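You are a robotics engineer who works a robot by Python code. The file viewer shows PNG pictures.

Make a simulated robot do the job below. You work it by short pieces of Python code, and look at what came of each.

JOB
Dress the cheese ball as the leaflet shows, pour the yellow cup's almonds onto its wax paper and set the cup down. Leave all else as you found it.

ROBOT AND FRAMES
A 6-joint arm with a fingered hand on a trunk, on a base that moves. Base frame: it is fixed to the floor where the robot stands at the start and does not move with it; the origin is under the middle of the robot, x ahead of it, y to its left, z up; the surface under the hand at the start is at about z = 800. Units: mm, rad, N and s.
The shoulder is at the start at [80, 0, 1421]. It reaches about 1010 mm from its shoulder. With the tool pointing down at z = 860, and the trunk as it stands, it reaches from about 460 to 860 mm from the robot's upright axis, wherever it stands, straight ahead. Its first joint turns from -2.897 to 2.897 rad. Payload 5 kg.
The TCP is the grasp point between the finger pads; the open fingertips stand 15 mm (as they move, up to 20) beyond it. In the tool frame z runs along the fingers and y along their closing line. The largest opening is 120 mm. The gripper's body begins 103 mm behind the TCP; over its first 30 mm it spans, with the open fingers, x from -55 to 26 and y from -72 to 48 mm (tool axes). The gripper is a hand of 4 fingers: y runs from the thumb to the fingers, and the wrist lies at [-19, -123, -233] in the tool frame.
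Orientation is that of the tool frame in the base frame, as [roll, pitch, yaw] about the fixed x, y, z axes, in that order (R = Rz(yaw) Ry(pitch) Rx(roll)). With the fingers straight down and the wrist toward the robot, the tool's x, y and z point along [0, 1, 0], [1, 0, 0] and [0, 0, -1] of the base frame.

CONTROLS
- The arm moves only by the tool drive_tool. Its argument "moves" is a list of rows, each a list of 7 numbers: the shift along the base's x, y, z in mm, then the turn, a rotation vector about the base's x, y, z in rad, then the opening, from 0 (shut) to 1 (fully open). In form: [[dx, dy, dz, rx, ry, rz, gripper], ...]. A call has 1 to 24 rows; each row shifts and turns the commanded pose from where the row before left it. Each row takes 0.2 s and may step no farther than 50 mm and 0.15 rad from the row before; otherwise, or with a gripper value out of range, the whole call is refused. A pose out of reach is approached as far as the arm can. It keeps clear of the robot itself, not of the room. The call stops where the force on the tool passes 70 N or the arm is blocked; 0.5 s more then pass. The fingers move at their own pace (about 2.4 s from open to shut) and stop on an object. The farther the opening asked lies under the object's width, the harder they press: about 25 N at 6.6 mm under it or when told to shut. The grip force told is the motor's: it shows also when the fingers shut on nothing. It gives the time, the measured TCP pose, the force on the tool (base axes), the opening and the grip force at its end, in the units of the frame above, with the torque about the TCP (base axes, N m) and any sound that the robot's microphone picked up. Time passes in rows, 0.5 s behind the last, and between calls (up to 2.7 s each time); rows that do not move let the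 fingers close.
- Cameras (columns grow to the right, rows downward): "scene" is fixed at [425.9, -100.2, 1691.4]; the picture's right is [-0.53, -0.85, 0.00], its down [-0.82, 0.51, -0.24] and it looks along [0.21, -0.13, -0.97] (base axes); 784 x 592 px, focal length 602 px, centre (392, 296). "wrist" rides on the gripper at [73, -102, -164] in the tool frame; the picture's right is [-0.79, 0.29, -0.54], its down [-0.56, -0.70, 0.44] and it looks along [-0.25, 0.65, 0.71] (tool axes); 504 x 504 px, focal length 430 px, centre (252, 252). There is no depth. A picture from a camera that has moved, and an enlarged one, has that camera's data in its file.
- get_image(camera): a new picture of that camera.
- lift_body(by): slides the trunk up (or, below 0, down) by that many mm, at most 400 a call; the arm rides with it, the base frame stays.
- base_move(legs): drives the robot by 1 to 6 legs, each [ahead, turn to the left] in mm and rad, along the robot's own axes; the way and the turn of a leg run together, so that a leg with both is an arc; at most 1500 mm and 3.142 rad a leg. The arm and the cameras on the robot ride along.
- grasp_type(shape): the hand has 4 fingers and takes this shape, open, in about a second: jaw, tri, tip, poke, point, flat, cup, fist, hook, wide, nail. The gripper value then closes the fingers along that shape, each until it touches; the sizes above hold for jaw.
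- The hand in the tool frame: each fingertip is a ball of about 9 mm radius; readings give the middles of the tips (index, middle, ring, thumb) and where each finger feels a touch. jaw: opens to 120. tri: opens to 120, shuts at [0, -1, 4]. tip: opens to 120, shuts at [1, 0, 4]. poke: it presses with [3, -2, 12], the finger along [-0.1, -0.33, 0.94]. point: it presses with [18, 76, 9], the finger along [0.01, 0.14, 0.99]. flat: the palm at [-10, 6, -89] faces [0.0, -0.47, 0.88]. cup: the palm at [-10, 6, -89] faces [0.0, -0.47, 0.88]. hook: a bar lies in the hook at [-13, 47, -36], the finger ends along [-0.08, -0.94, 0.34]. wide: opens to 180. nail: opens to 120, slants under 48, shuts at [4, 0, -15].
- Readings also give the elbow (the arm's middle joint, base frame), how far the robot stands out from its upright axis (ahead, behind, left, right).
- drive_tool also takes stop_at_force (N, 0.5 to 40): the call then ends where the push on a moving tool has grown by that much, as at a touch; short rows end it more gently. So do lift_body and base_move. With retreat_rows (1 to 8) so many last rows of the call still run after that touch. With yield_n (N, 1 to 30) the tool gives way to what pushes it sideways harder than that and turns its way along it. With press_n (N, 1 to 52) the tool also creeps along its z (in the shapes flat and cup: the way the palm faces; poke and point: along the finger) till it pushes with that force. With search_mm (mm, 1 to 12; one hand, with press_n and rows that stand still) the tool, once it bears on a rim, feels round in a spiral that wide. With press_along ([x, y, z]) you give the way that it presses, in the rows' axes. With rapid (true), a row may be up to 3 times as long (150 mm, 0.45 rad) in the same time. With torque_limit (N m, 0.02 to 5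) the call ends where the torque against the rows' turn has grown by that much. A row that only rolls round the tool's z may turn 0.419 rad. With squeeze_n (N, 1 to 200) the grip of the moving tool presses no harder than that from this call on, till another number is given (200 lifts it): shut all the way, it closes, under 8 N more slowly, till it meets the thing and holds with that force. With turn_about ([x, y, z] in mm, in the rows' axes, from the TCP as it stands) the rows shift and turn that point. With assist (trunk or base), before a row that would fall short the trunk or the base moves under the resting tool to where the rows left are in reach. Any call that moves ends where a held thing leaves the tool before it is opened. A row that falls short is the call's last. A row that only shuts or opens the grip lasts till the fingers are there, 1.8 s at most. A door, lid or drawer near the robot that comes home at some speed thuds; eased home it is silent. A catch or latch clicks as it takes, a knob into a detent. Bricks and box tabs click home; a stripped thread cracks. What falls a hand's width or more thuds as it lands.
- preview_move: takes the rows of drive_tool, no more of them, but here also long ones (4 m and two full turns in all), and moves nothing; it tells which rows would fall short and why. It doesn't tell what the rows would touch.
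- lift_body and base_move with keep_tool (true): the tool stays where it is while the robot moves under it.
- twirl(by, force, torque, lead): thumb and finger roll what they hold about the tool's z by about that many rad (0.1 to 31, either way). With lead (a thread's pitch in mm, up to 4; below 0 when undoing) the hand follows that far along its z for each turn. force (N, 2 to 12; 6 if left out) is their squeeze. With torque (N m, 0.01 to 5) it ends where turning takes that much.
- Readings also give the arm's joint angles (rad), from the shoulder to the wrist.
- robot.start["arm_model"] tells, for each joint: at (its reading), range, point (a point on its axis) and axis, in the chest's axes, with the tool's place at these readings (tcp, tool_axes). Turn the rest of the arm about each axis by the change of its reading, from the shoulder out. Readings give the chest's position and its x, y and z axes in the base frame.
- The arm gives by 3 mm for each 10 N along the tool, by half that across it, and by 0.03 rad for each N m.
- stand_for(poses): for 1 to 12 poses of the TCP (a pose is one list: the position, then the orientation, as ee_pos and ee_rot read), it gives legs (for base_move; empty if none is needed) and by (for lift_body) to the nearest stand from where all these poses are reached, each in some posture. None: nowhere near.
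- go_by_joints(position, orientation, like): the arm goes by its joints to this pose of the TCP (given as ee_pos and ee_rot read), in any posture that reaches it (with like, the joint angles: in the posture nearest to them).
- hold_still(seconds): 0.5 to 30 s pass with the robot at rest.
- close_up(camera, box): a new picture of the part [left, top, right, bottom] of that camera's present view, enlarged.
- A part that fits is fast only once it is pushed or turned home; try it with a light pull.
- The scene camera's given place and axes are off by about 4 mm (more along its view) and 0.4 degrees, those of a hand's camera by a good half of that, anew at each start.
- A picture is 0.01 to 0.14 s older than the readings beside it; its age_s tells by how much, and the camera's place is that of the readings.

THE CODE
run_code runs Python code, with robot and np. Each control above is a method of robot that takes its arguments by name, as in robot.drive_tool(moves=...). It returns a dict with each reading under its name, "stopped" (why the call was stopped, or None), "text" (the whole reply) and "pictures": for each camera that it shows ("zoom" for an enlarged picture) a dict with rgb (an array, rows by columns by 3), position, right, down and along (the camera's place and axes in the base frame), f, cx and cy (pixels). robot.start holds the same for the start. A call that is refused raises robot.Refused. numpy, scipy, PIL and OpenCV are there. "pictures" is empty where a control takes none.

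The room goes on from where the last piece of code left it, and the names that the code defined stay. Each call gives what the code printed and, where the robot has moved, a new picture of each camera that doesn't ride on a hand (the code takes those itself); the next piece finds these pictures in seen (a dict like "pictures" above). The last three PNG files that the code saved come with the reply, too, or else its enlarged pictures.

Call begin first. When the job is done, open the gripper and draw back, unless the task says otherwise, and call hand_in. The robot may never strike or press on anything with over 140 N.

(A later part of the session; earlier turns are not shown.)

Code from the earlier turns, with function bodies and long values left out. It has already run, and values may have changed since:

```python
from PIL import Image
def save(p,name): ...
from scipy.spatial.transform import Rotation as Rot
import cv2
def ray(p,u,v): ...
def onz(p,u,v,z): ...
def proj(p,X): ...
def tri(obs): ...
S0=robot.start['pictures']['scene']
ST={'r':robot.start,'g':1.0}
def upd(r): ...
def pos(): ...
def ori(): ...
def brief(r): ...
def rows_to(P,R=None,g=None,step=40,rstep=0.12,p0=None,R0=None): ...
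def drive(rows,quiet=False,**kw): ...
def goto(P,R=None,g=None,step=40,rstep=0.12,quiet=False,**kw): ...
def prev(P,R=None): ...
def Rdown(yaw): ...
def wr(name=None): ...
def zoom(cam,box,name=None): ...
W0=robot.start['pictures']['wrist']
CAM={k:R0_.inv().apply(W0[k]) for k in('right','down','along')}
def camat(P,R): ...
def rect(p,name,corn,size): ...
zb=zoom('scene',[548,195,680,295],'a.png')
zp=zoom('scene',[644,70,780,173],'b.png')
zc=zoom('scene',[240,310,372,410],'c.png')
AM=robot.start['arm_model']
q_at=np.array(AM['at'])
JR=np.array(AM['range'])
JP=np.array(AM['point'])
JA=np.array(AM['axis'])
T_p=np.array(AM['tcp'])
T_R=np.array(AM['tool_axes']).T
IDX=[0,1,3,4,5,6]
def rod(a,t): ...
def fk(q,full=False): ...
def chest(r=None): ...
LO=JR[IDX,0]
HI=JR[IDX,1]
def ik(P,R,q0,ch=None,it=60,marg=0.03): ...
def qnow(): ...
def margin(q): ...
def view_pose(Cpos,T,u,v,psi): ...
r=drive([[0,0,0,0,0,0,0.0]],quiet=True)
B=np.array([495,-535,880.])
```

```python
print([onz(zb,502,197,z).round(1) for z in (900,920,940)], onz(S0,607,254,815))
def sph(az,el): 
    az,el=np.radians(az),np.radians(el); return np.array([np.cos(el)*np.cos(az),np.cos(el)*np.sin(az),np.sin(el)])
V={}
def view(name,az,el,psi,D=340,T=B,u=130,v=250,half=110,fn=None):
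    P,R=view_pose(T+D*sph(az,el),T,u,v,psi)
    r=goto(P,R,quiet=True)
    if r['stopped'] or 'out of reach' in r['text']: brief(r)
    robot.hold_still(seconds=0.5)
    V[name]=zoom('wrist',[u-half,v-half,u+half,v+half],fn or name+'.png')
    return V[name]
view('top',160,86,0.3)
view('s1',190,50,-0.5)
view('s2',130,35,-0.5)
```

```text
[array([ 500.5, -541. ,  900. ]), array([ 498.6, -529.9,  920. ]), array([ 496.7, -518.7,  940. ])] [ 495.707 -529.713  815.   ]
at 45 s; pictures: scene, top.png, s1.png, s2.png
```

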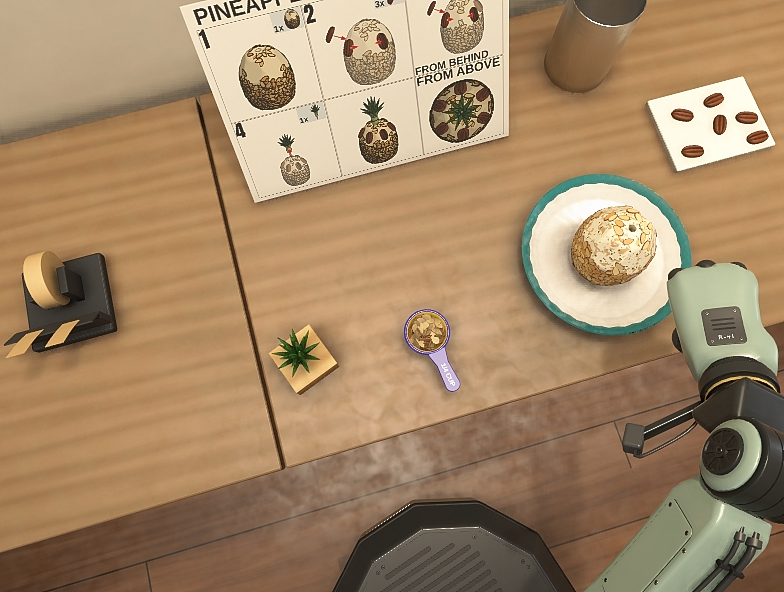

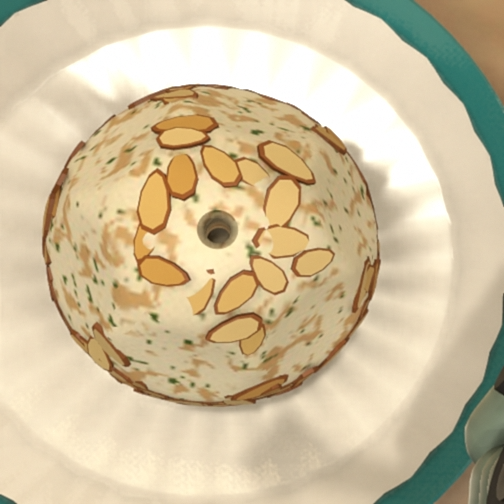

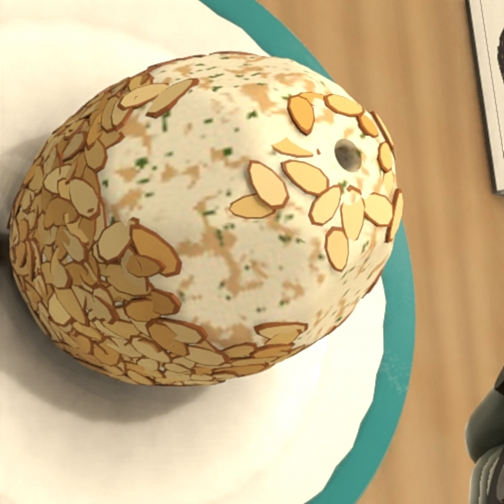

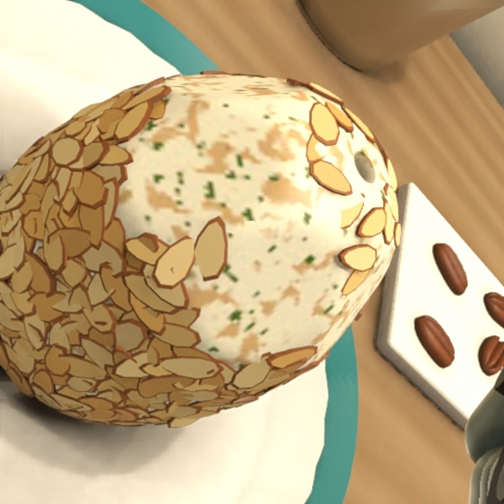

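```python
print(tri([(V['top'],217,229),(V['s1'],348,154),(V['s2'],364,166)]), tri([(V['top'],217,229),(V['s1'],348,154),(V['s2'],364,166),(zb,502,197)]))
for nm,az,el,psi in [('s3',110,40,-0.5),('s4',90,45,-0.5),('s5',110,60,-0.5),('s6',150,55,-0.5),('s7',170,40,-0.5),('s8',150,35,-0.5)]:
    view(nm,az,el,psi,fn='t.png')
def montage(ims,name,cols=3):
    h,w=ims[0].shape[:2]; rows=(len(ims)+cols-1)//cols
    M=np.zeros((rows*h,cols*w,3),np.uint8)
    for i,im in enumerate(ims): M[i//cols*h:(i//cols+1)*h,i%cols*w:(i%cols+1)*w]=im
    Image.fromarray(M).save(name)
montage([V[k]['rgb'] for k in ['s3','s4','s5','s6','s7','s8']],'t.png')
```

```text
(array([ 498.463, -522.46 ,  933.438]), array([0.7, 1.1, 0.7])) (array([ 498.024, -522.373,  933.65 ]), array([1.1, 0.9, 0.7, 0.7]))
at 56 s; pictures: scene, t.png
```

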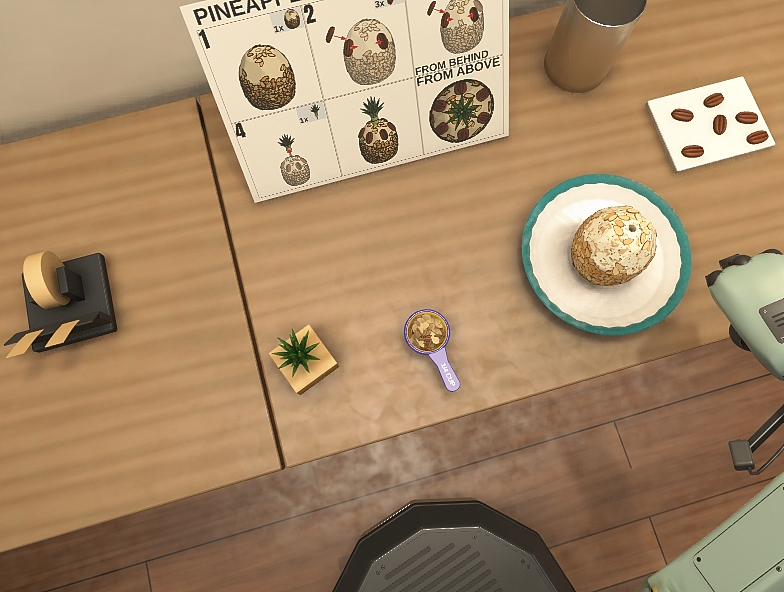

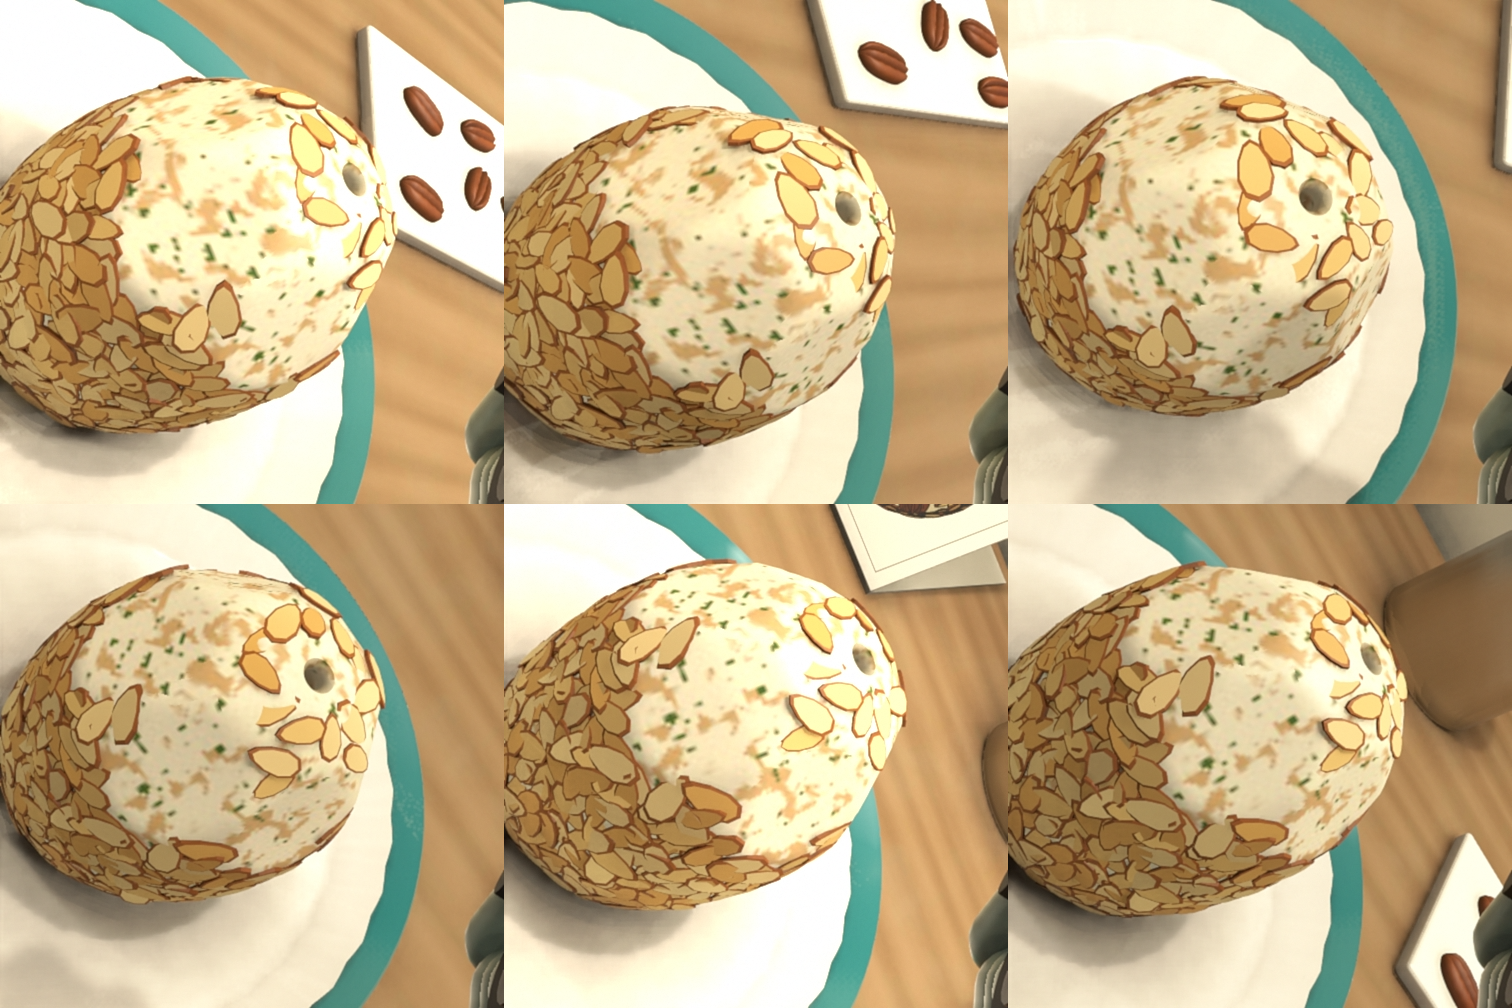

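```python
import itertools
from scipy.optimize import least_squares
sift=cv2.SIFT_create(contrastThreshold=0.01)
def feats(p):
    im=p['rgb']; g=im[...,2].astype(np.float32)*0.6+im[...,0]*0.4
    g=cv2.createCLAHE(2.0,(4,4)).apply(g.astype(np.uint8))
    g=cv2.resize(g,None,fx=2,fy=2,interpolation=cv2.INTER_CUBIC)
    k,d=sift.detectAndCompute(g,None); return np.array([x.pt for x in k])/2-0.25+0.5,d
F={k:feats(V[k]) for k in V}
def matches(a,b):
    bf=cv2.BFMatcher(); m=bf.knnMatch(F[a][1],F[b][1],k=2)
    out=[]
    for x,y in m:
        if x.distance<0.75*y.distance:
            X,res=tri([(V[a],*F[a][0][x.queryIdx]),(V[b],*F[b][0][x.trainIdx])])
            if res.max()<1.5 and np.linalg.norm(X-B)<150: out.append((x.queryIdx,x.trainIdx,X))
    return out
M={}
for a,b in itertools.combinations(V,2):
    m=matches(a,b)
    if len(m)>15: M[a,b]=m
print({k:len(v) for k,v in M.items()})
# tracks
par={}
def find(x):
    while par.setdefault(x,x)!=x: x=par[x]
    return x
for (a,b),m in M.items():
    for i,j,X in m: par[find((a,tuple(F[a][0][i].round(1))))]=find((b,tuple(F[b][0][j].round(1))))
tr={}
for x in list(par): tr.setdefault(find(x),[]).append(x)
tracks=[t for t in tr.values() if len({x[0] for x in t})==len(t) and len(t)>=3]
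print(len(tracks))
PTS=[]
for t in tracks:
    X,res=tri([(V[a],*uv) for a,uv in t]); PTS.append(np.r_[X,res.max(),len(t)])
PTS=np.array(PTS); print(np.percentile(PTS[:,3],[10,50,90]))
try:
    import matplotlib; matplotlib.use('Agg'); import matplotlib.pyplot as plt; print('mpl ok')
except Exception as e: print(e)
```

```text
{('top', 's1'): 47, ('top', 's2'): 24, ('top', 's3'): 29, ('top', 's4'): 44, ('top', 's5'): 132, ('top', 's6'): 109, ('top', 's7'): 22, ('top', 's8'): 27, ('s1', 's2'): 89, ('s1', 's3'): 18, ('s1', 's5'): 25, ('s1', 's6'): 190, ('s1', 's7'): 383, ('s1', 's8'): 151, ('s2', 's3'): 544, ('s2', 's4'): 194, ('s2', 's5'): 181, ('s2', 's6'): 256, ('s2', 's7'): 151, ('s2', 's8'): 625, ('s3', 's4'): 436, ('s3', 's5'): 267, ('s3', 's6'): 122, ('s3', 's7'): 42, ('s3', 's8'): 142, ('s4', 's5'): 289, ('s4', 's6'): 70, ('s4', 's7'): 18, ('s4', 's8'): 65, ('s5', 's6'): 237, ('s5', 's7'): 32, ('s5', 's8'): 87, ('s6', 's7'): 256, ('s6', 's8'): 339, ('s7', 's8'): 502}
822
[0.5 1.2 1.6]
No module named 'matplotlib'
at 56 s; pictures: none, as the robot has not moved
```

```python
from scipy.sparse import lil_matrix
names=list(V)
def adj(p,x):  # x: rotvec in cam frame(3), shift in cam frame(3)
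    A=np.array([p['right'],p['down'],p['along']]).T
    U,_,Vt=np.linalg.svd(A);A=U@Vt
    A2=A@Rot.from_rotvec(x[:3]).as_matrix()
    q=dict(p); q['right'],q['down'],q['along']=A2.T; q['position']=np.array(p['position'])+A@x[3:]; return q
def BA(V,tracks):
    names=list(V); nv=len(names)
    ob=[(ti,names.index(a),*uv) for ti,t in enumerate(tracks) for a,uv in t]; ob=np.array(ob); ti=ob[:,0].astype(int); vi=ob[:,1].astype(int)
    def cams(x): return [adj(V[n],x[:6]+x[6+6*i:12+6*i]) for i,n in enumerate(names)]
    def solve(cs):
        O=np.array([c['position'] for c in cs])[vi]
        g=lambda k:np.array([c[k] for c in cs])[vi]
        D=g('along')+g('right')*((ob[:,2]-g('cx'))/g('f'))[:,None]+g('down')*((ob[:,3]-g('cy'))/g('f'))[:,None]; D/=np.linalg.norm(D,axis=1)[:,None]
        Mx=np.eye(3)-D[:,:,None]*D[:,None,:]
        A=np.zeros((len(tracks),3,3));b=np.zeros((len(tracks),3)); np.add.at(A,ti,Mx); np.add.at(b,ti,np.einsum('nij,nj->ni',Mx,O))
        X=np.linalg.solve(A,b[...,None])[...,0]
        E=np.einsum('nij,nj->ni',Mx,X[ti]-O)*(330/np.linalg.norm(X[ti]-O,axis=1))[:,None]
        return X,E
    sig=np.r_[[0.004]*3,[2.5]*3,np.tile(np.r_[[0.003]*3,[0.6]*3],nv)]
    def f(y):
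        x=y*sig; X,E=solve(cams(x)); e=E.ravel()/0.3
        return np.r_[np.sign(e)*np.sqrt(np.log1p(e*e)),y]
    s=least_squares(f,np.zeros(len(sig)),max_nfev=25); x=s.x*sig; cs=cams(x); X,E=solve(cs)
    err=np.zeros(len(tracks)); np.maximum.at(err,ti,np.linalg.norm(E,axis=1))
    return dict(zip(names,cs)),X,err,x
VA,X,err,xx=BA(V,tracks); print(xx[:6],np.percentile(err,[10,50,90])); print(xx[6:].reshape(-1,6))
hole,res=tri([(VA['top'],217,229),(VA['s1'],348,154),(VA['s2'],364,166),(VA['s3'],353,179),(VA['s4'],847-504,208),(VA['s5'],1315-1008,197)]); print(hole,res)
G=X[err<0.5]; d=G-hole; rr=np.hypot(d[:,0],d[:,1]); azs=np.degrees(np.arctan2(d[:,1],d[:,0]))%360
im=np.full((750,1300,3),255,np.uint8)
for r_,z_,a_ in zip(rr,G[:,2],azs):
    if r_<75:
        col=cv2.applyColorMap(np.uint8([[a_/360*255]]),cv2.COLORMAP_JET)[0,0].tolist()
        cv2.circle(im,(int(r_*6+20),int((940-z_)*6)),2,col,-1)
for z_ in range(820,941,10): cv2.line(im,(0,(940-z_)*6),(450,(940-z_)*6),(200,200,200)); cv2.putText(im,str(z_),(452,(940-z_)*6),0,0.4,(0,0,0))
for r_ in range(0,71,10): cv2.line(im,(r_*6+20,0),(r_*6+20,750),(200,200,200))
for p_ in d:
    col=cv2.applyColorMap(np.uint8([[(-p_[2]*8)%255]]),cv2.COLORMAP_JET)[0,0].tolist()
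    cv2.circle(im,(int(900-p_[1]*6),int(375-p_[0]*6)),2,col,-1)
Image.fromarray(im).save('t.png')
```

```text
[-0.001  0.001 -0.001 -0.158  0.983 -0.036] [0.044 0.124 0.423]
[[-0.002  0.001  0.    -0.121  0.132  0.18 ]
 [ 0.002  0.001  0.001  0.119 -0.368  0.224]
 [ 0.     0.001 -0.001 -0.143  0.022 -0.139]
 [ 0.     0.001 -0.001  0.209 -0.077  0.687]
 [ 0.003  0.     0.001  0.102 -0.342 -0.639]
 [-0.001 -0.001  0.    -0.189 -0.298 -0.226]
 [-0.002  0.    -0.    -0.02   1.175  0.362]
 [-0.001 -0.001  0.    -0.04  -0.026 -0.082]
 [-0.    -0.002 -0.001  0.076 -0.161 -0.37 ]]
[ 497.196 -522.816  934.062] [0.2 0.2 0.1 0.1 0.1 0.2]
at 56 s; pictures: t.png
```

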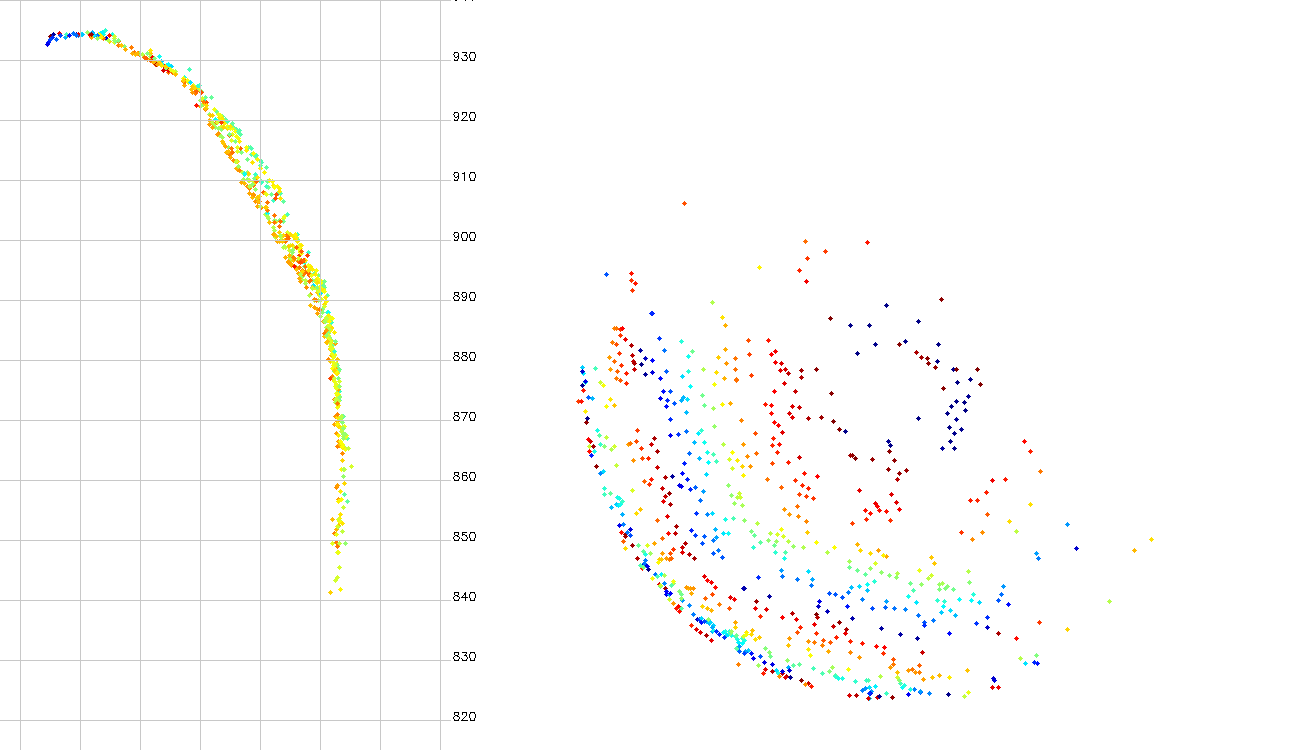

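```python
sel=(G[:,2]>893)&(G[:,2]<920)&(rr<55)
def hexres(x,Pp):
    ph,el,D=x; N=np.array([sph(ph+60*k,el) for k in range(6)])
    return (((Pp-np.r_[hole[:2],906])@N.T).max(1)-D)
best=min((least_squares(hexres,[p,28,35],args=(G[sel],),loss='cauchy',f_scale=0.3) for p in range(0,60,10)),key=lambda s:s.cost); print(best.x,np.percentile(np.abs(best.fun),[50,80,95]))
ph0=best.x[0]%60
for k in range(6):
    a=ph0+60*k; s=sel&(np.abs((azs-a+180)%360-180)<22)
    if s.sum()>10:
        def pr(x): return (G[s]-np.r_[hole[:2],906])@sph(x[0],x[1])-x[2]
        o=least_squares(pr,[a,28,35],loss='cauchy',f_scale=0.3); print(round(a,1),s.sum(),o.x,np.median(np.abs(o.fun)))
# unwrap
zs=np.array([840,860,875,885,895,905,915,925,930,934]); rs=np.array([52.5,53,53,51.5,48,43.5,37.5,29,22,13])
def unwrap(cams,hole,ph0,el,D,name):
    Wd=1440;H=420
    A,Z=np.meshgrid(np.arange(Wd)/4.,934-np.arange(H)/5.)
    Rr=np.interp(Z,zs+hole[2]-934,rs)
    da=np.radians((A-ph0+30)%60-30)
    Rf=(D-(Z-(hole[2]-28))*np.sin(np.radians(el)))/np.cos(np.radians(el))/np.cos(da)
    Rr=np.minimum(Rr,Rf)
    Xs=np.stack([hole[0]+Rr*np.cos(np.radians(A)),hole[1]+Rr*np.sin(np.radians(A)),Z],-1)
    Nn=np.stack([np.cos(np.radians(A))*0.88,np.sin(np.radians(A))*0.88,0.47+0*A],-1)
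    out=np.zeros((H,Wd,3),np.uint8);bw=np.zeros((H,Wd))
    for c in cams:
        dd=Xs-c['position']; zc=dd@c['along']; u=c['cx']+c['f']*(dd@c['right'])/zc-0.5; v=c['cy']+c['f']*(dd@c['down'])/zc-0.5
        w=-(dd*Nn).sum(-1)/np.linalg.norm(dd,axis=-1); w[(u<0)|(v<0)|(u>c['rgb'].shape[1]-1)|(v>c['rgb'].shape[0]-1)]=0
        im=cv2.remap(c['rgb'],u.astype(np.float32),v.astype(np.float32),cv2.INTER_LINEAR); m=w>bw; out[m]=im[m]; bw[m]=w[m]
    for k in range(6): x=int((ph0+60*k)%360*4); cv2.line(out,(x,0),(x,H),(0,0,255))
    for z_ in range(860,935,10): cv2.putText(out,str(z_),(0,int((934-z_)*5)+4),0,0.4,(0,0,255)); cv2.line(out,(30,int((934-z_)*5)),(40,int((934-z_)*5)),(0,0,255))
    Image.fromarray(out).save(name)
unwrap(VA.values(),hole,ph0,best.x[1],best.x[2],'t.png')
```

```text
[-16.274  29.621  34.344] [0.273 0.612 1.308]
103.7 104 [103.707  29.62   34.167] 0.07271355498046006
163.7 102 [163.801  29.986  34.508] 0.05140484596336137
at 56 s; pictures: t.png
```

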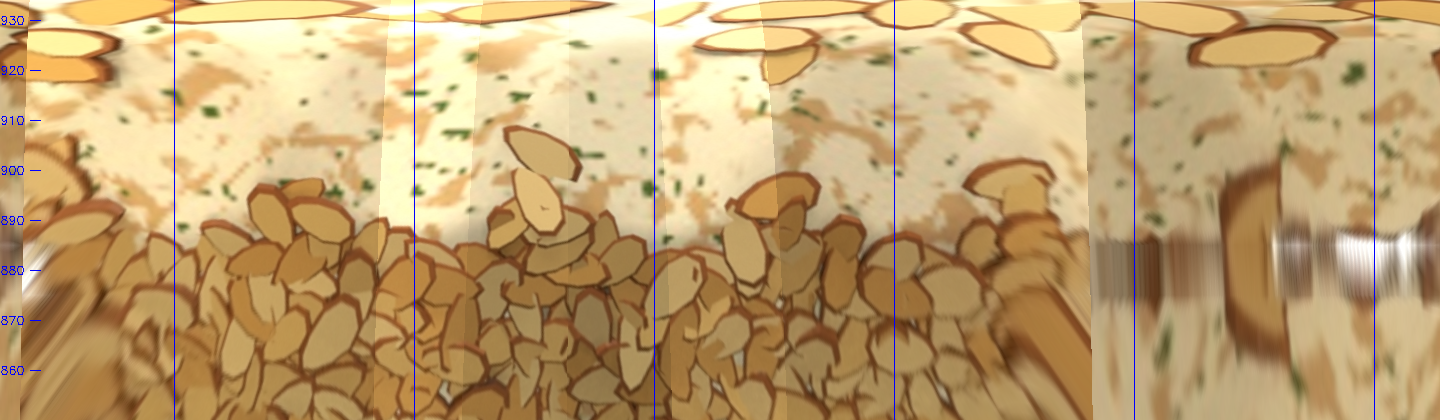

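```python
HD=np.radians(-16.3); Ah=np.array([np.cos(HD),np.sin(HD),0]); Lf=np.array([-np.sin(HD),np.cos(HD),0]); Zu=np.array([0,0,1.])
def al(X): X=np.array(X,float); return np.array([X@Ah,X@Lf,X[2]])
def xyz(a,l,z): return Ah*a+Lf*l+Zu*z
def facet(az,hole=None):
    hole=HOLE if hole is None else hole
    n=sph(az,30); m=sph(az+180,60)
    c=np.r_[hole[:2],hole[2]-28]+sph(az,0)*34.3/np.cos(np.radians(30))
    return c,n,m
HOLE=hole.copy()
def toolR(n,m,alpha,opt):
    a=np.radians(alpha); z=-(np.cos(a)*n+np.sin(a)*m); x=opt*(np.cos(a)*m-np.sin(a)*n); y=np.cross(z,x)
    return Rot.from_matrix(np.array([x,y,z]).T)
def chest_at(a,l,z,hd=HD): return xyz(a,l,z),Rot.from_euler('z',hd).as_matrix()
def seeds(P,ch):
    d=ch[1].T@(P-ch[0]); q1=-np.arctan2(d[1],d[0])
    return [np.array([q1,0.5,0,1.5,q5,q6,q7]) for q5,q6,q7 in [(0,-1.5,0),(1,-1.5,-1.5),(-1,-1.5,1.5),(1,-1.5,1.5),(-1,-1.5,-1.5)]]
def ikbest(P,R,ch):
    bq=None
    for s in seeds(P,ch):
        q,ok=ik(P,R,s,ch,it=25)
        if ok and q[5]<0 and (bq is None or margin(q)>margin(bq)): bq=q
        if bq is not None and margin(bq)>0.2: break
    return bq
print(al(HOLE))
import time;t=time.time()
for alpha in (0,30):
  for az in (103.7,163.7,223.7,283.7,343.7,43.7):
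    for opt in (1,-1):
        c,n,m=facet(az); R=toolR(n,m,alpha,opt); s=''
        for l in (-760,-560,-360,-160,40):
            s+=f' | l{l}:'
            for z in (1300,1420,1540):
                q=ikbest(c+10*n,R,chest_at(70,l,z)); s+=' --- ' if q is None else f' {margin(q):.2f}'
        print(alpha,az,opt,s)
print(time.time()-t)
```

```text
[ 623.949 -362.255  934.062]
0 103.7 1  | l-760: ---  ---  ---  | l-560: ---  ---  ---  | l-360: ---  ---  0.16 | l-160: ---  0.07 ---  | l40: 0.33 0.27 --- 
0 103.7 -1  | l-760: 0.41 0.55 ---  | l-560: 0.46 0.62 0.77 | l-360: 0.28 0.57 0.94 | l-160: 0.20 0.50 0.87 | l40: 0.45 0.73 0.65
0 163.7 1  | l-760: 0.04 ---  ---  | l-560: 0.15 0.24 ---  | l-360: 0.26 0.41 0.07 | l-160: 0.23 0.55 0.50 | l40: 0.51 0.81 1.14
0 163.7 -1  | l-760: 0.46 0.74 1.12 | l-560: 0.18 0.49 0.68 | l-360: 0.23 0.52 0.19 | l-160: 0.15 0.27 ---  | l40: 0.04 0.07 --- 
0 223.7 1  | l-760: 0.46 0.77 0.48 | l-560: 0.25 0.57 0.87 | l-360: 0.36 0.67 0.98 | l-160: 0.47 0.63 0.78 | l40: 0.43 0.55 --- 
0 223.7 -1  | l-760: 0.32 0.36 ---  | l-560: ---  0.06 ---  | l-360: ---  ---  ---  | l-160: ---  ---  ---  | l40: ---  ---  --- 
0 283.7 1  | l-760: 0.65 0.81 0.59 | l-560: 0.31 0.45 0.62 | l-360: 0.04 0.18 ---  | l-160: ---  ---  ---  | l40: ---  ---  --- 
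0 283.7 -1  | l-760: ---  ---  ---  | l-560: ---  ---  ---  | l-360: ---  ---  ---  | l-160: ---  ---  ---  | l40: ---  ---  --- 
0 343.7 1  | l-760: ---  ---  ---  | l-560: ---  ---  ---  | l-360: ---  ---  ---  | l-160: ---  ---  ---  | l40: ---  ---  --- 
0 343.7 -1  | l-760: ---  ---  ---  | l-560: ---  ---  ---  | l-360: ---  ---  ---  | l-160: ---  ---  ---  | l40: ---  ---  --- 
0 43.7 1  | l-760: ---  ---  ---  | l-560: ---  ---  ---  | l-360: ---  ---  ---  | l-160: ---  ---  ---  | l40: ---  ---  --- 
0 43.7 -1  | l-760: ---  ---  ---  | l-560: ---  ---  ---  | l-360: ---  0.14 0.37 | l-160: 0.30 0.44 0.59 | l40: 0.63 0.80 0.86
30 103.7 1  | l-760: ---  ---  ---  | l-560: ---  ---  ---  | l-360: ---  ---  ---  | l-160: ---  ---  0.13 | l40: ---  0.19 0.44
30 103.7 -1  | l-760: 0.35 0.59 0.86 | l-560: 0.31 0.61 0.90 | l-360: 0.17 0.40 0.72 | l-160: 0.23 0.45 0.77 | l40: 0.36 0.64 0.93
30 163.7 1  | l-760: ---  ---  0.10 | l-560: ---  ---  0.26 | l-360: 0.04 0.31 0.56 | l-160: 0.21 0.45 0.78 | l40: 0.49 0.71 1.04
30 163.7 -1  | l-760: 0.47 0.74 1.05 | l-560: 0.26 0.48 0.79 | l-360: ---  0.28 0.53 | l-160: ---  0.04 0.27 | l40: ---  0.04 0.12
30 223.7 1  | l-760: 0.38 0.68 0.97 | l-560: 0.18 0.43 0.76 | l-360: 0.18 0.43 0.76 | l-160: 0.33 0.62 0.90 | l40: 0.39 0.62 0.77
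30 223.7 -1  | l-760: ---  0.20 0.44 | l-560: ---  ---  0.13 | l-360: ---  ---  ---  | l-160: ---  ---  ---  | l40: ---  ---  --- 
30 283.7 1  | l-760: 0.47 0.75 1.05 | l-560: 0.24 0.49 0.75 | l-360: 0.05 0.26 0.50 | l-160: ---  0.20 ---  | l40: ---  ---  --- 
30 283.7 -1  | l-760: ---  ---  ---  | l-560: ---  ---  ---  | l-360: ---  ---  ---  | l-160: ---  ---  ---  | l40: ---  ---  --- 
30 343.7 1  | l-760: 0.26 ---  ---  | l-560: ---  0.17 ---  | l-360: ---  ---  ---  | l-160: ---  ---  ---  | l40: ---  ---  --- 
30 343.7 -1  | l-760: ---  ---  ---  | l-560: ---  ---  ---  | l-360: ---  ---  ---  | l-160: ---  0.04 ---  | l40: 0.15 0.42 --- 
30 43.7 1  | l-760: ---  ---  ---  | l-560: ---  ---  ---  | l-360: ---  ---  ---  | l-160: ---  ---  ---  | l40: ---  ---  --- 
30 43.7 -1  | l-760: ---  ---  ---  | l-560: ---  0.11 0.39 | l-360: ---  0.23 0.47 | l-160: 0.23 0.48 0.74 | l40: 0.46 0.74 1.04
27.897843599319458
at 56 s; pictures: none, as the robot has not moved
```

```python
T1=onz(S0,461,110,865); T2=onz(S0,379,138,865); print(T1,T2)
P,R=view_pose(T1+400*sph(150,35),T1,150,220,-0.5); print(P); prev(P,R)
r=goto(pos()+[0,0,70],quiet=True)
r=goto(P,R)
w=wr(); 
c=proj(w,T1); z1=zoom('wrist',[c[0]-70,c[1]-70,c[0]+70,c[1]+70])
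c=proj(w,T2); c=np.maximum(c,60); z2=zoom('wrist',[c[0]-60,c[1]-60,c[0]+60,c[1]+60])
enh=lambda im:(255*(im/255.)**0.55).astype(np.uint8)
montage([w['rgb'],enh(z1['rgb']),enh(z2['rgb'])],'t.png')
```

```text
[ 796.082 -453.755  865.   ] [ 821.833 -322.055  865.   ]
[ 621.644 -434.18   996.066]
every row is in reach
fingertips at the last pose, as now bent (base frame): [[625.0, -434.0, 991.0], [606.0, -414.0, 1062.0], [599.0, -430.0, 1078.0], [614.0, -437.0, 994.0]]
clock:58.4 | ee_pos:[620.0, -434.9, 997.2] | ee_rot:[2.931, 0.411, 1.384] | ft_force:[-0.4, 0.9, 0.1] | moment:[0.02, -0.03, -0.03] | opening:0.0 | grip_force:25.3 | joint angles:[0.726, 0.41, 0.0, 1.655, 0.182, -1.154, -0.721] | elbow:[227.5, -129.0, 1061.7] | STOP: None
    joints allow a turn about the tool's z of: [3.316, -2.618]
at 58 s; pictures: scene, t.png
```

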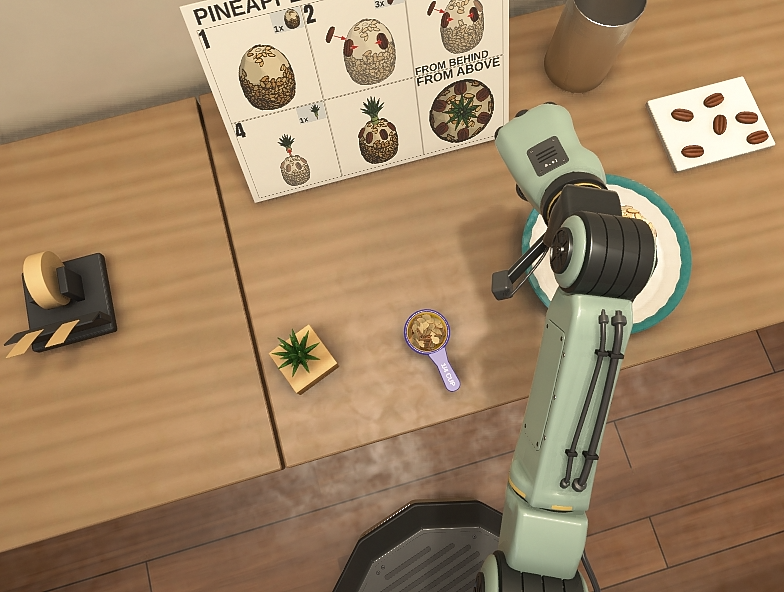

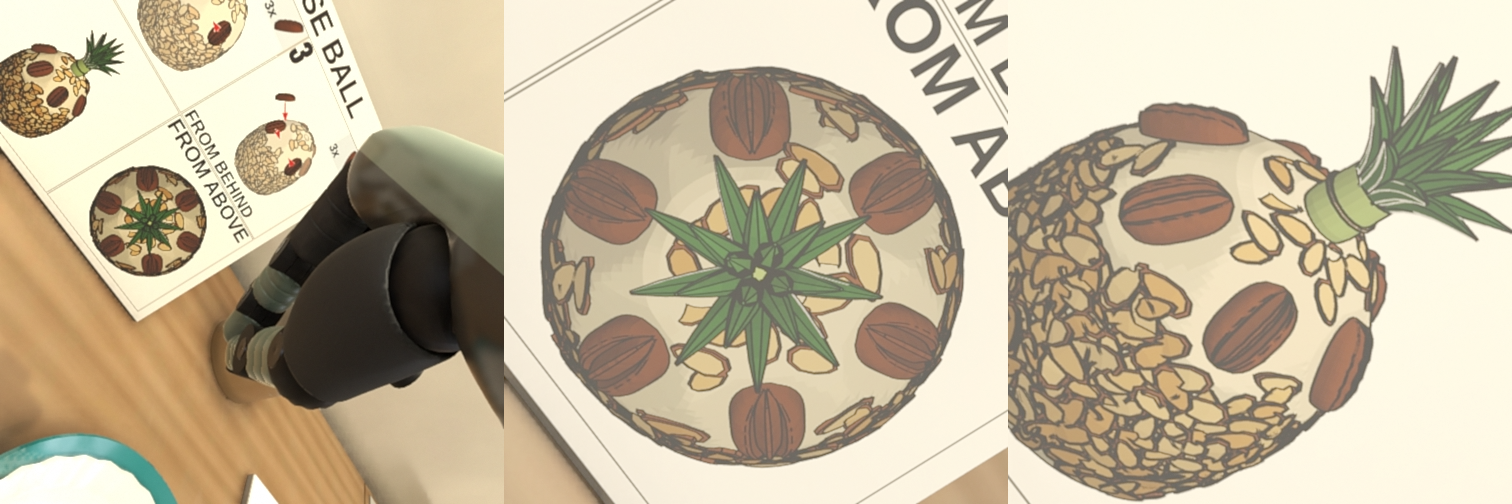

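```python
r=goto(pos()+[-40,0,70],quiet=True)
r=goto([500,-150,1080],Rdown(-0.3)*Rot.from_rotvec([-0.4,0,0]))
r=upd(robot.lift_body(by=60)); print(r['stands out'],r['robot x, y, heading'],r['chest position'])
def wrap(a): return (a+np.pi)%(2*np.pi)-np.pi
def base_to(a,l,hd=HD,back=False):
    x,y,h=ST['r']['robot x, y, heading']; d=xyz(a,l,0)[:2]-[x,y]; D=float(np.linalg.norm(d)); h1=np.arctan2(d[1],d[0])
    if back: h1+=np.pi; D=-D
    r=upd(robot.base_move(legs=[[0,float(wrap(h1-h))],[D,0],[0,float(wrap(hd-h1))]]))
    x,y,h=r['robot x, y, heading']; print('base',al([x,y,0]),np.degrees(h),r['stands out']); brief(r)
base_to(60,-560)
w=wr('a.png')
```

```text
clock:61.7 | ee_pos:[502.4, -151.2, 1081.6] | ee_rot:[2.743, -0.001, 1.272] | ft_force:[-0.2, -0.2, 0.7] | moment:[0.02, -0.03, 0.0] | opening:0.0 | grip_force:25.2 | joint angles:[0.457, -0.096, 0.0, 2.539, 0.14, -1.405, -0.103] | elbow:[78.0, -0.9, 1011.7] | STOP: None
    joints allow a turn about the tool's z of: [1.222, -1.222]
[527.0, 296.0, 338.0, 338.0] [0.9, 1.5, -0.004] [0.7, -0.0, 1479.2]
base [  55.831 -562.541    0.   ] -16.100114043176134 [528.0, 296.0, 338.0, 338.0]
clock:75.7 | ee_pos:[340.7, -838.0, 1140.0] | ee_rot:[2.744, -0.003, 0.995] | ft_force:[0.5, -0.5, 0.2] | moment:[0.01, 0.0, -0.01] | opening:0.0 | grip_force:25.1 | joint angles:[0.461, -0.093, 0.0, 2.539, 0.143, -1.41, -0.105] | elbow:[-25.4, -576.7, 1072.0] | STOP: None
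at 76 s; pictures: scene, a.png
```

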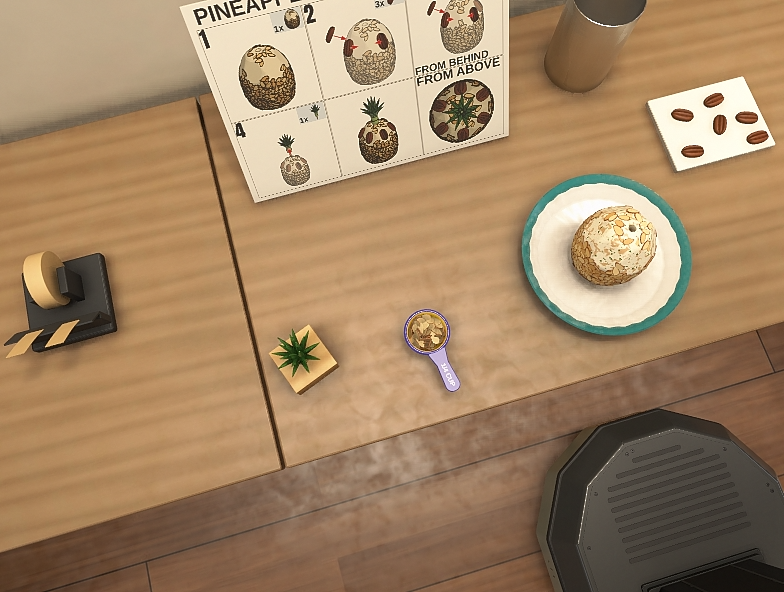

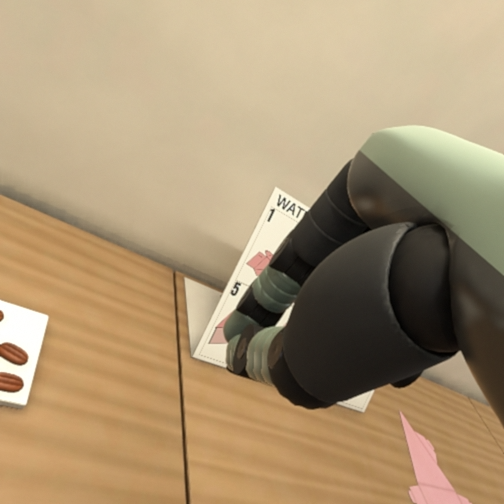

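```python
BD=np.array([585,-806,815.])
def chk(P,R):
    q,ok=ik(P,R,qnow()); return ok,round(margin(q),2)
for az,el,psi in [(140,80,0),(150,45,-0.5),(100,40,0),(190,40,-0.5),(150,20,-0.5)]:
    P,R=view_pose(BD+300*sph(az,el),BD,130,250,psi); print(az,el,P,al(P),chk(P,R))
view('p1',140,80,0,D=300,T=BD,half=128)
view('p2',100,40,0,D=300,T=BD,half=128)
view('p3',190,40,-0.5,D=300,T=BD,half=128)
```

```text
140 80 [ 523.832 -843.576  918.256] [ 739.541 -662.647  918.256] (True, 0.48)
150 45 [ 506.985 -832.421  910.031] [ 720.239 -656.669  910.031] (True, 0.9)
100 40 [ 503.386 -735.334  879.505] [ 689.537 -564.494  879.505] (True, 0.55)
190 40 [ 534.267 -877.789  904.932] [ 759.159 -692.556  904.932] (True, 0.85)
150 20 [ 476.614 -814.887  878.157] [ 686.168 -648.363  878.157] (True, 0.96)
at 85 s; pictures: scene, p1.png, p2.png, p3.png
```

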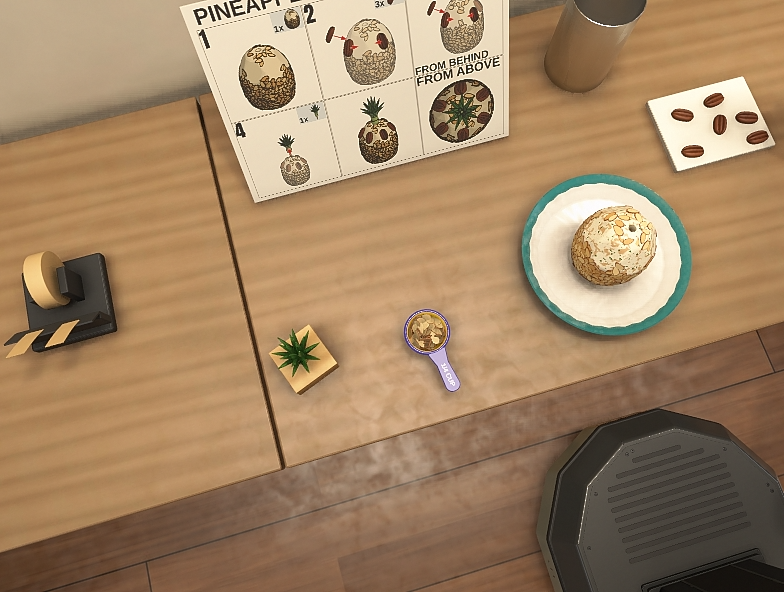

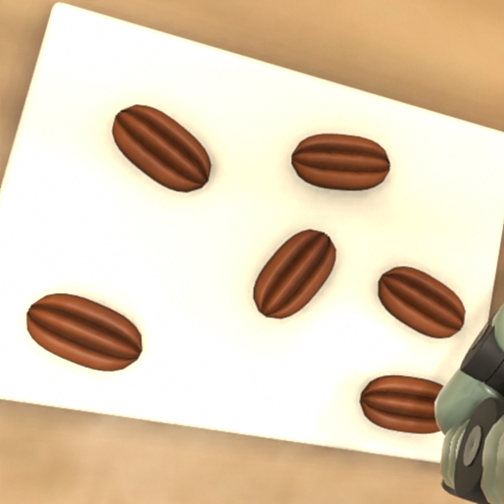

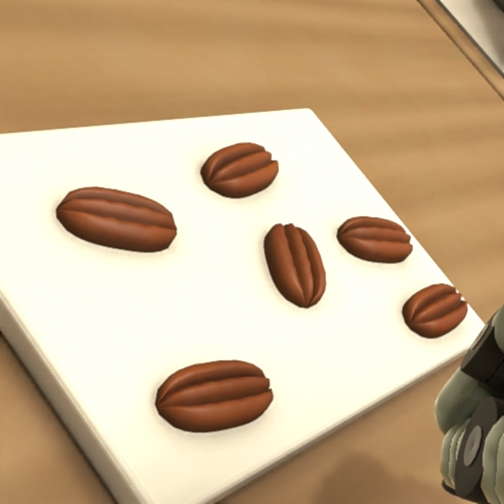

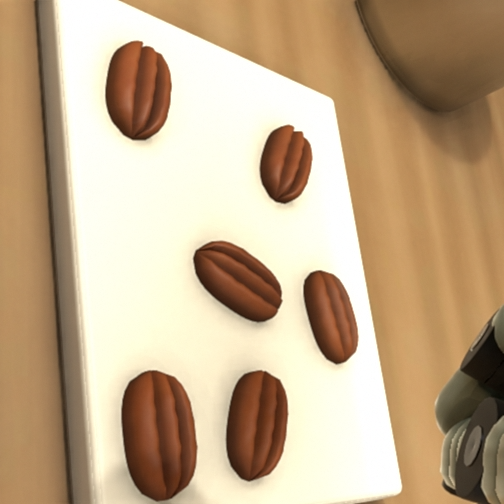

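```python
def blobs(p,minA=600):
    im=p['rgb'].astype(float); r_,g_,b_=im[...,0],im[...,1],im[...,2]
    m=((g_<0.62*r_)&(g_<125))|(im.sum(-1)<130)&(r_>1.3*g_)
    m=cv2.morphologyEx(m.astype(np.uint8),cv2.MORPH_CLOSE,np.ones((5,5),np.uint8))
    cs,_=cv2.findContours(m,cv2.RETR_EXTERNAL,cv2.CHAIN_APPROX_NONE); out=[]
    for c in cs:
        if cv2.contourArea(c)>minA:
            h=cv2.convexHull(c); Mo=cv2.moments(h); out.append((np.array([Mo['m10']/Mo['m00']+.5,Mo['m01']/Mo['m00']+.5]),c[:,0,:]+0.5))
    return out
def near(p,uv,minA=600):
    return min(blobs(p,minA),key=lambda b:np.linalg.norm(b[0]-uv))
def shape_on(p,cont,z):
    Q=np.array([onz(p,u,v,z)[:2] for u,v in cont],np.float32); h=cv2.convexHull(Q); Mo=cv2.moments(h)
    c=np.array([Mo['m10'],Mo['m01']])/Mo['m00']; ang=0.5*np.arctan2(2*Mo['mu11'],Mo['mu20']-Mo['mu02'])
    e=np.array([np.cos(ang),np.sin(ang)]); f_=np.array([-e[1],e[0]])
    return c,np.degrees(ang)%180,np.ptp(Q@e),np.ptp(Q@f_)
PEC={}
for nm,uv in dict(P1=(222,259),P2=(403,173),P3=(438,315),P4=(591,274),P5=(654,387),P6=(281,468)).items():
    b=near(zp,np.array(uv)); X0=onz(zp,*b[0],817); obs=[]
    for k in('p1','p2','p3'):
        bb=near(V[k],proj(V[k],X0)); obs.append((V[k],*bb[0]))
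        if k=='p1': b1=bb
    Xw,res=tri(obs); Xa,res2=tri(obs+[(zp,*b[0])])
    s=shape_on(V['p1'],b1[1],Xw[2]); PEC[nm]=(Xw,s[1])
    print(nm,Xw,res,Xa,res2,s,shape_on(zp,b[1],Xw[2])[:2])
print('corner far right',tri([(V['p2'],311,108),(V['p3'],401,489),(zp,571,38)]))
print('corner far left',tri([(V['p1'],56,2),(V['p3'],333,99),(zp,24,178)]))
```

```text
P1 [ 619.425 -776.457  814.736] [1.1 0.2 1.1] [ 620.204 -776.444  814.33 ] [1.  0.9 1.3 1.4] (array([ 619.976, -777.679]), np.float64(45.742131765622055), np.float64(34.829215615992084), np.float64(19.490682444773938)) (array([ 621.585, -776.069]), np.float64(52.411691115859))
P2 [ 613.443 -836.459  814.845] [1.1 0.5 0.8] [ 614.327 -836.588  814.456] [0.8 1.3 1.1 1.7] (array([ 614.167, -837.724]), np.float64(85.3667451767301), np.float64(34.786614870865264), np.float64(19.878334496751336)) (array([ 615.994, -836.414]), np.float64(88.16620807170825))
P3 [ 573.789 -816.387  815.115] [1.5 0.5 1.3] [ 574.55  -816.423  814.902] [1.2 1.3 1.6 1.7] (array([ 574.984, -817.831]), np.float64(136.88934750033468), np.float64(34.78665470657154), np.float64(18.967258375011085)) (array([ 576.34 , -816.472]), np.float64(132.13441520621916))
P4 [ 560.712 -861.837  814.476] [0.9 0.4 0.9] [ 561.369 -861.94   814.361] [0.5 1.  1.2 1.6] (array([ 561.344, -862.732]), np.float64(55.75086770724631), np.float64(34.75865733765545), np.float64(19.644569601474245)) (array([ 562.98 , -862.204]), np.float64(61.0674243009945))
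P5 [ 524.696 -852.447  814.423] [1.1 0.8 0.6] [ 525.175 -852.569  814.672] [0.8 1.1 1.1 1.5] (array([ 525.719, -852.386]), np.float64(73.86430139550035), np.float64(30.079393117626864), np.float64(18.969216741566697)) (array([ 526.627, -853.8  ]), np.float64(79.40469345944341))
P6 [ 560.287 -749.853  814.337] [1.2 0.2 1.2] [ 560.77  -749.813  814.246] [1.1 0.7 1.4 1.2] (array([ 560.958, -751.179]), np.float64(60.20007835161538), np.float64(34.62683641784395), np.float64(18.965874929323604)) (array([ 561.971, -749.862]), np.float64(65.65685657290214))
corner far right (array([ 623.092, -906.765,  812.719]), array([1.7, 1.2, 2.2]))
corner far left (array([ 671.605, -746.547,  811.147]), array([1.6, 1.5, 1. ]))
at 85 s; pictures: none, as the robot has not moved
```

```python
def grip(g,n=1,quiet=True,**kw):
    return drive([[0,0,0,0,0,0,g]]*n,quiet=quiet,**kw)
def tips(r=None):
    r=r or ST['r']; f=np.array(r['fingertips']); return f[0],f[3]
r=goto(pos()+[0,0,90],quiet=True)
# hand side-on to the scene camera
Rv=toolR(sph(250,15),sph(70,75),0,1); Pv=np.array([420,-600,1080.]); print(chk(Pv,Rv)); r=goto(Pv,Rv)
ims=[];ims2=[]
for sh in['tip','nail']:
    r=upd(robot.grasp_type(shape=sh)); grip(0.16); r=grip(0.16,3); print(sh,r['opening'],tips())
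    ims.append(zoom('wrist',[185,260,325,400])['rgb'])
    c=proj(S0,pos()); ims2.append(zoom('scene',[c[0]-66,c[1]-50,min(c[0]+66,784),c[1]+50])['rgb'])
montage(ims,'a.png',2); montage(ims2,'b.png',2)
```

```text
(True, 0.59)
clock:90.0 | ee_pos:[419.4, -600.3, 1079.9] | ee_rot:[3.13, -1.31, 1.231] | ft_force:[-0.2, -1.0, 0.4] | moment:[0.01, -0.01, 0.0] | opening:0.0 | grip_force:25.1 | joint angles:[0.394, -0.145, 0.0, 1.97, 1.278, -1.306, 0.169] | elbow:[-36.4, -563.3, 1074.0] | STOP: None
    joints allow a turn about the tool's z of: [1.222, -1.745]
tip 18.8 (array([ 2.1, 18.1,  5.2]), array([ -0.5, -20.2,   3.9]))
nail 18.5 (array([  4. ,  18.9, -14.9]), array([  2.8, -20.2, -16.3]))
at 99 s; pictures: scene, a.png, b.png
```

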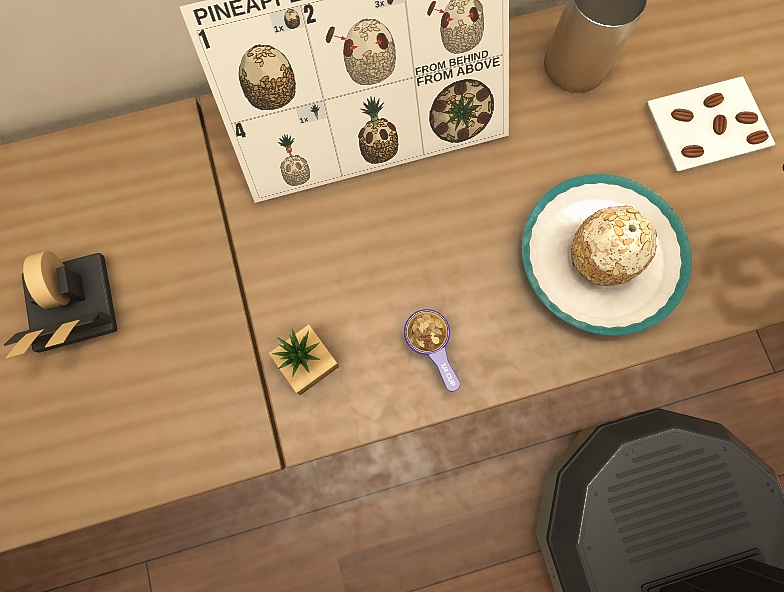

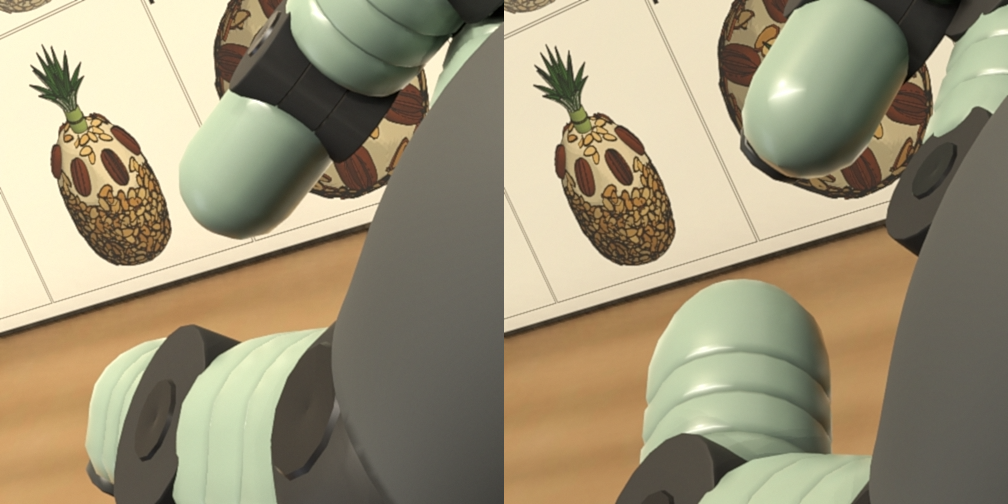

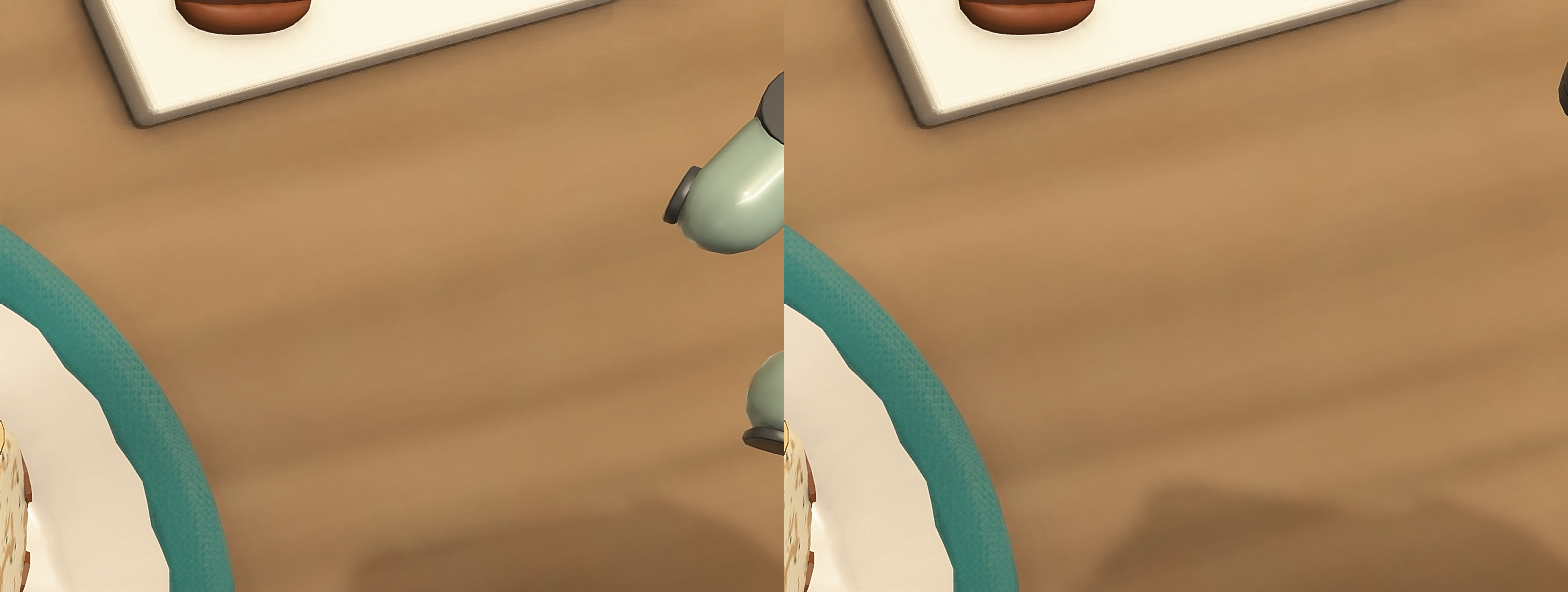

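```python
r=goto([440,-500,1080],quiet=True)
ims2=[]
for sh in['nail','tip']:
    if sh=='tip': r=upd(robot.grasp_type(shape=sh)); grip(0.16); r=grip(0.16,3)
    c=proj(S0,pos()); z=zoom('scene',[c[0]-50,c[1]-50,c[0]+82,c[1]+50]); im=z['rgb'].copy()
    for t in tips():
        u=proj(z,pos()+ori().apply(t)); cv2.circle(im,tuple(int(x) for x in u),4,(255,0,0),-1)
    for t in ([0,0,0],[0,0,10],[0,10,0]):
        u=proj(z,pos()+ori().apply(t)); cv2.circle(im,tuple(int(x) for x in u),3,(0,0,255),-1)
    ims2.append(im)
montage(ims2,'b.png',2)
```

```text
at 104 s; pictures: scene, b.png
```

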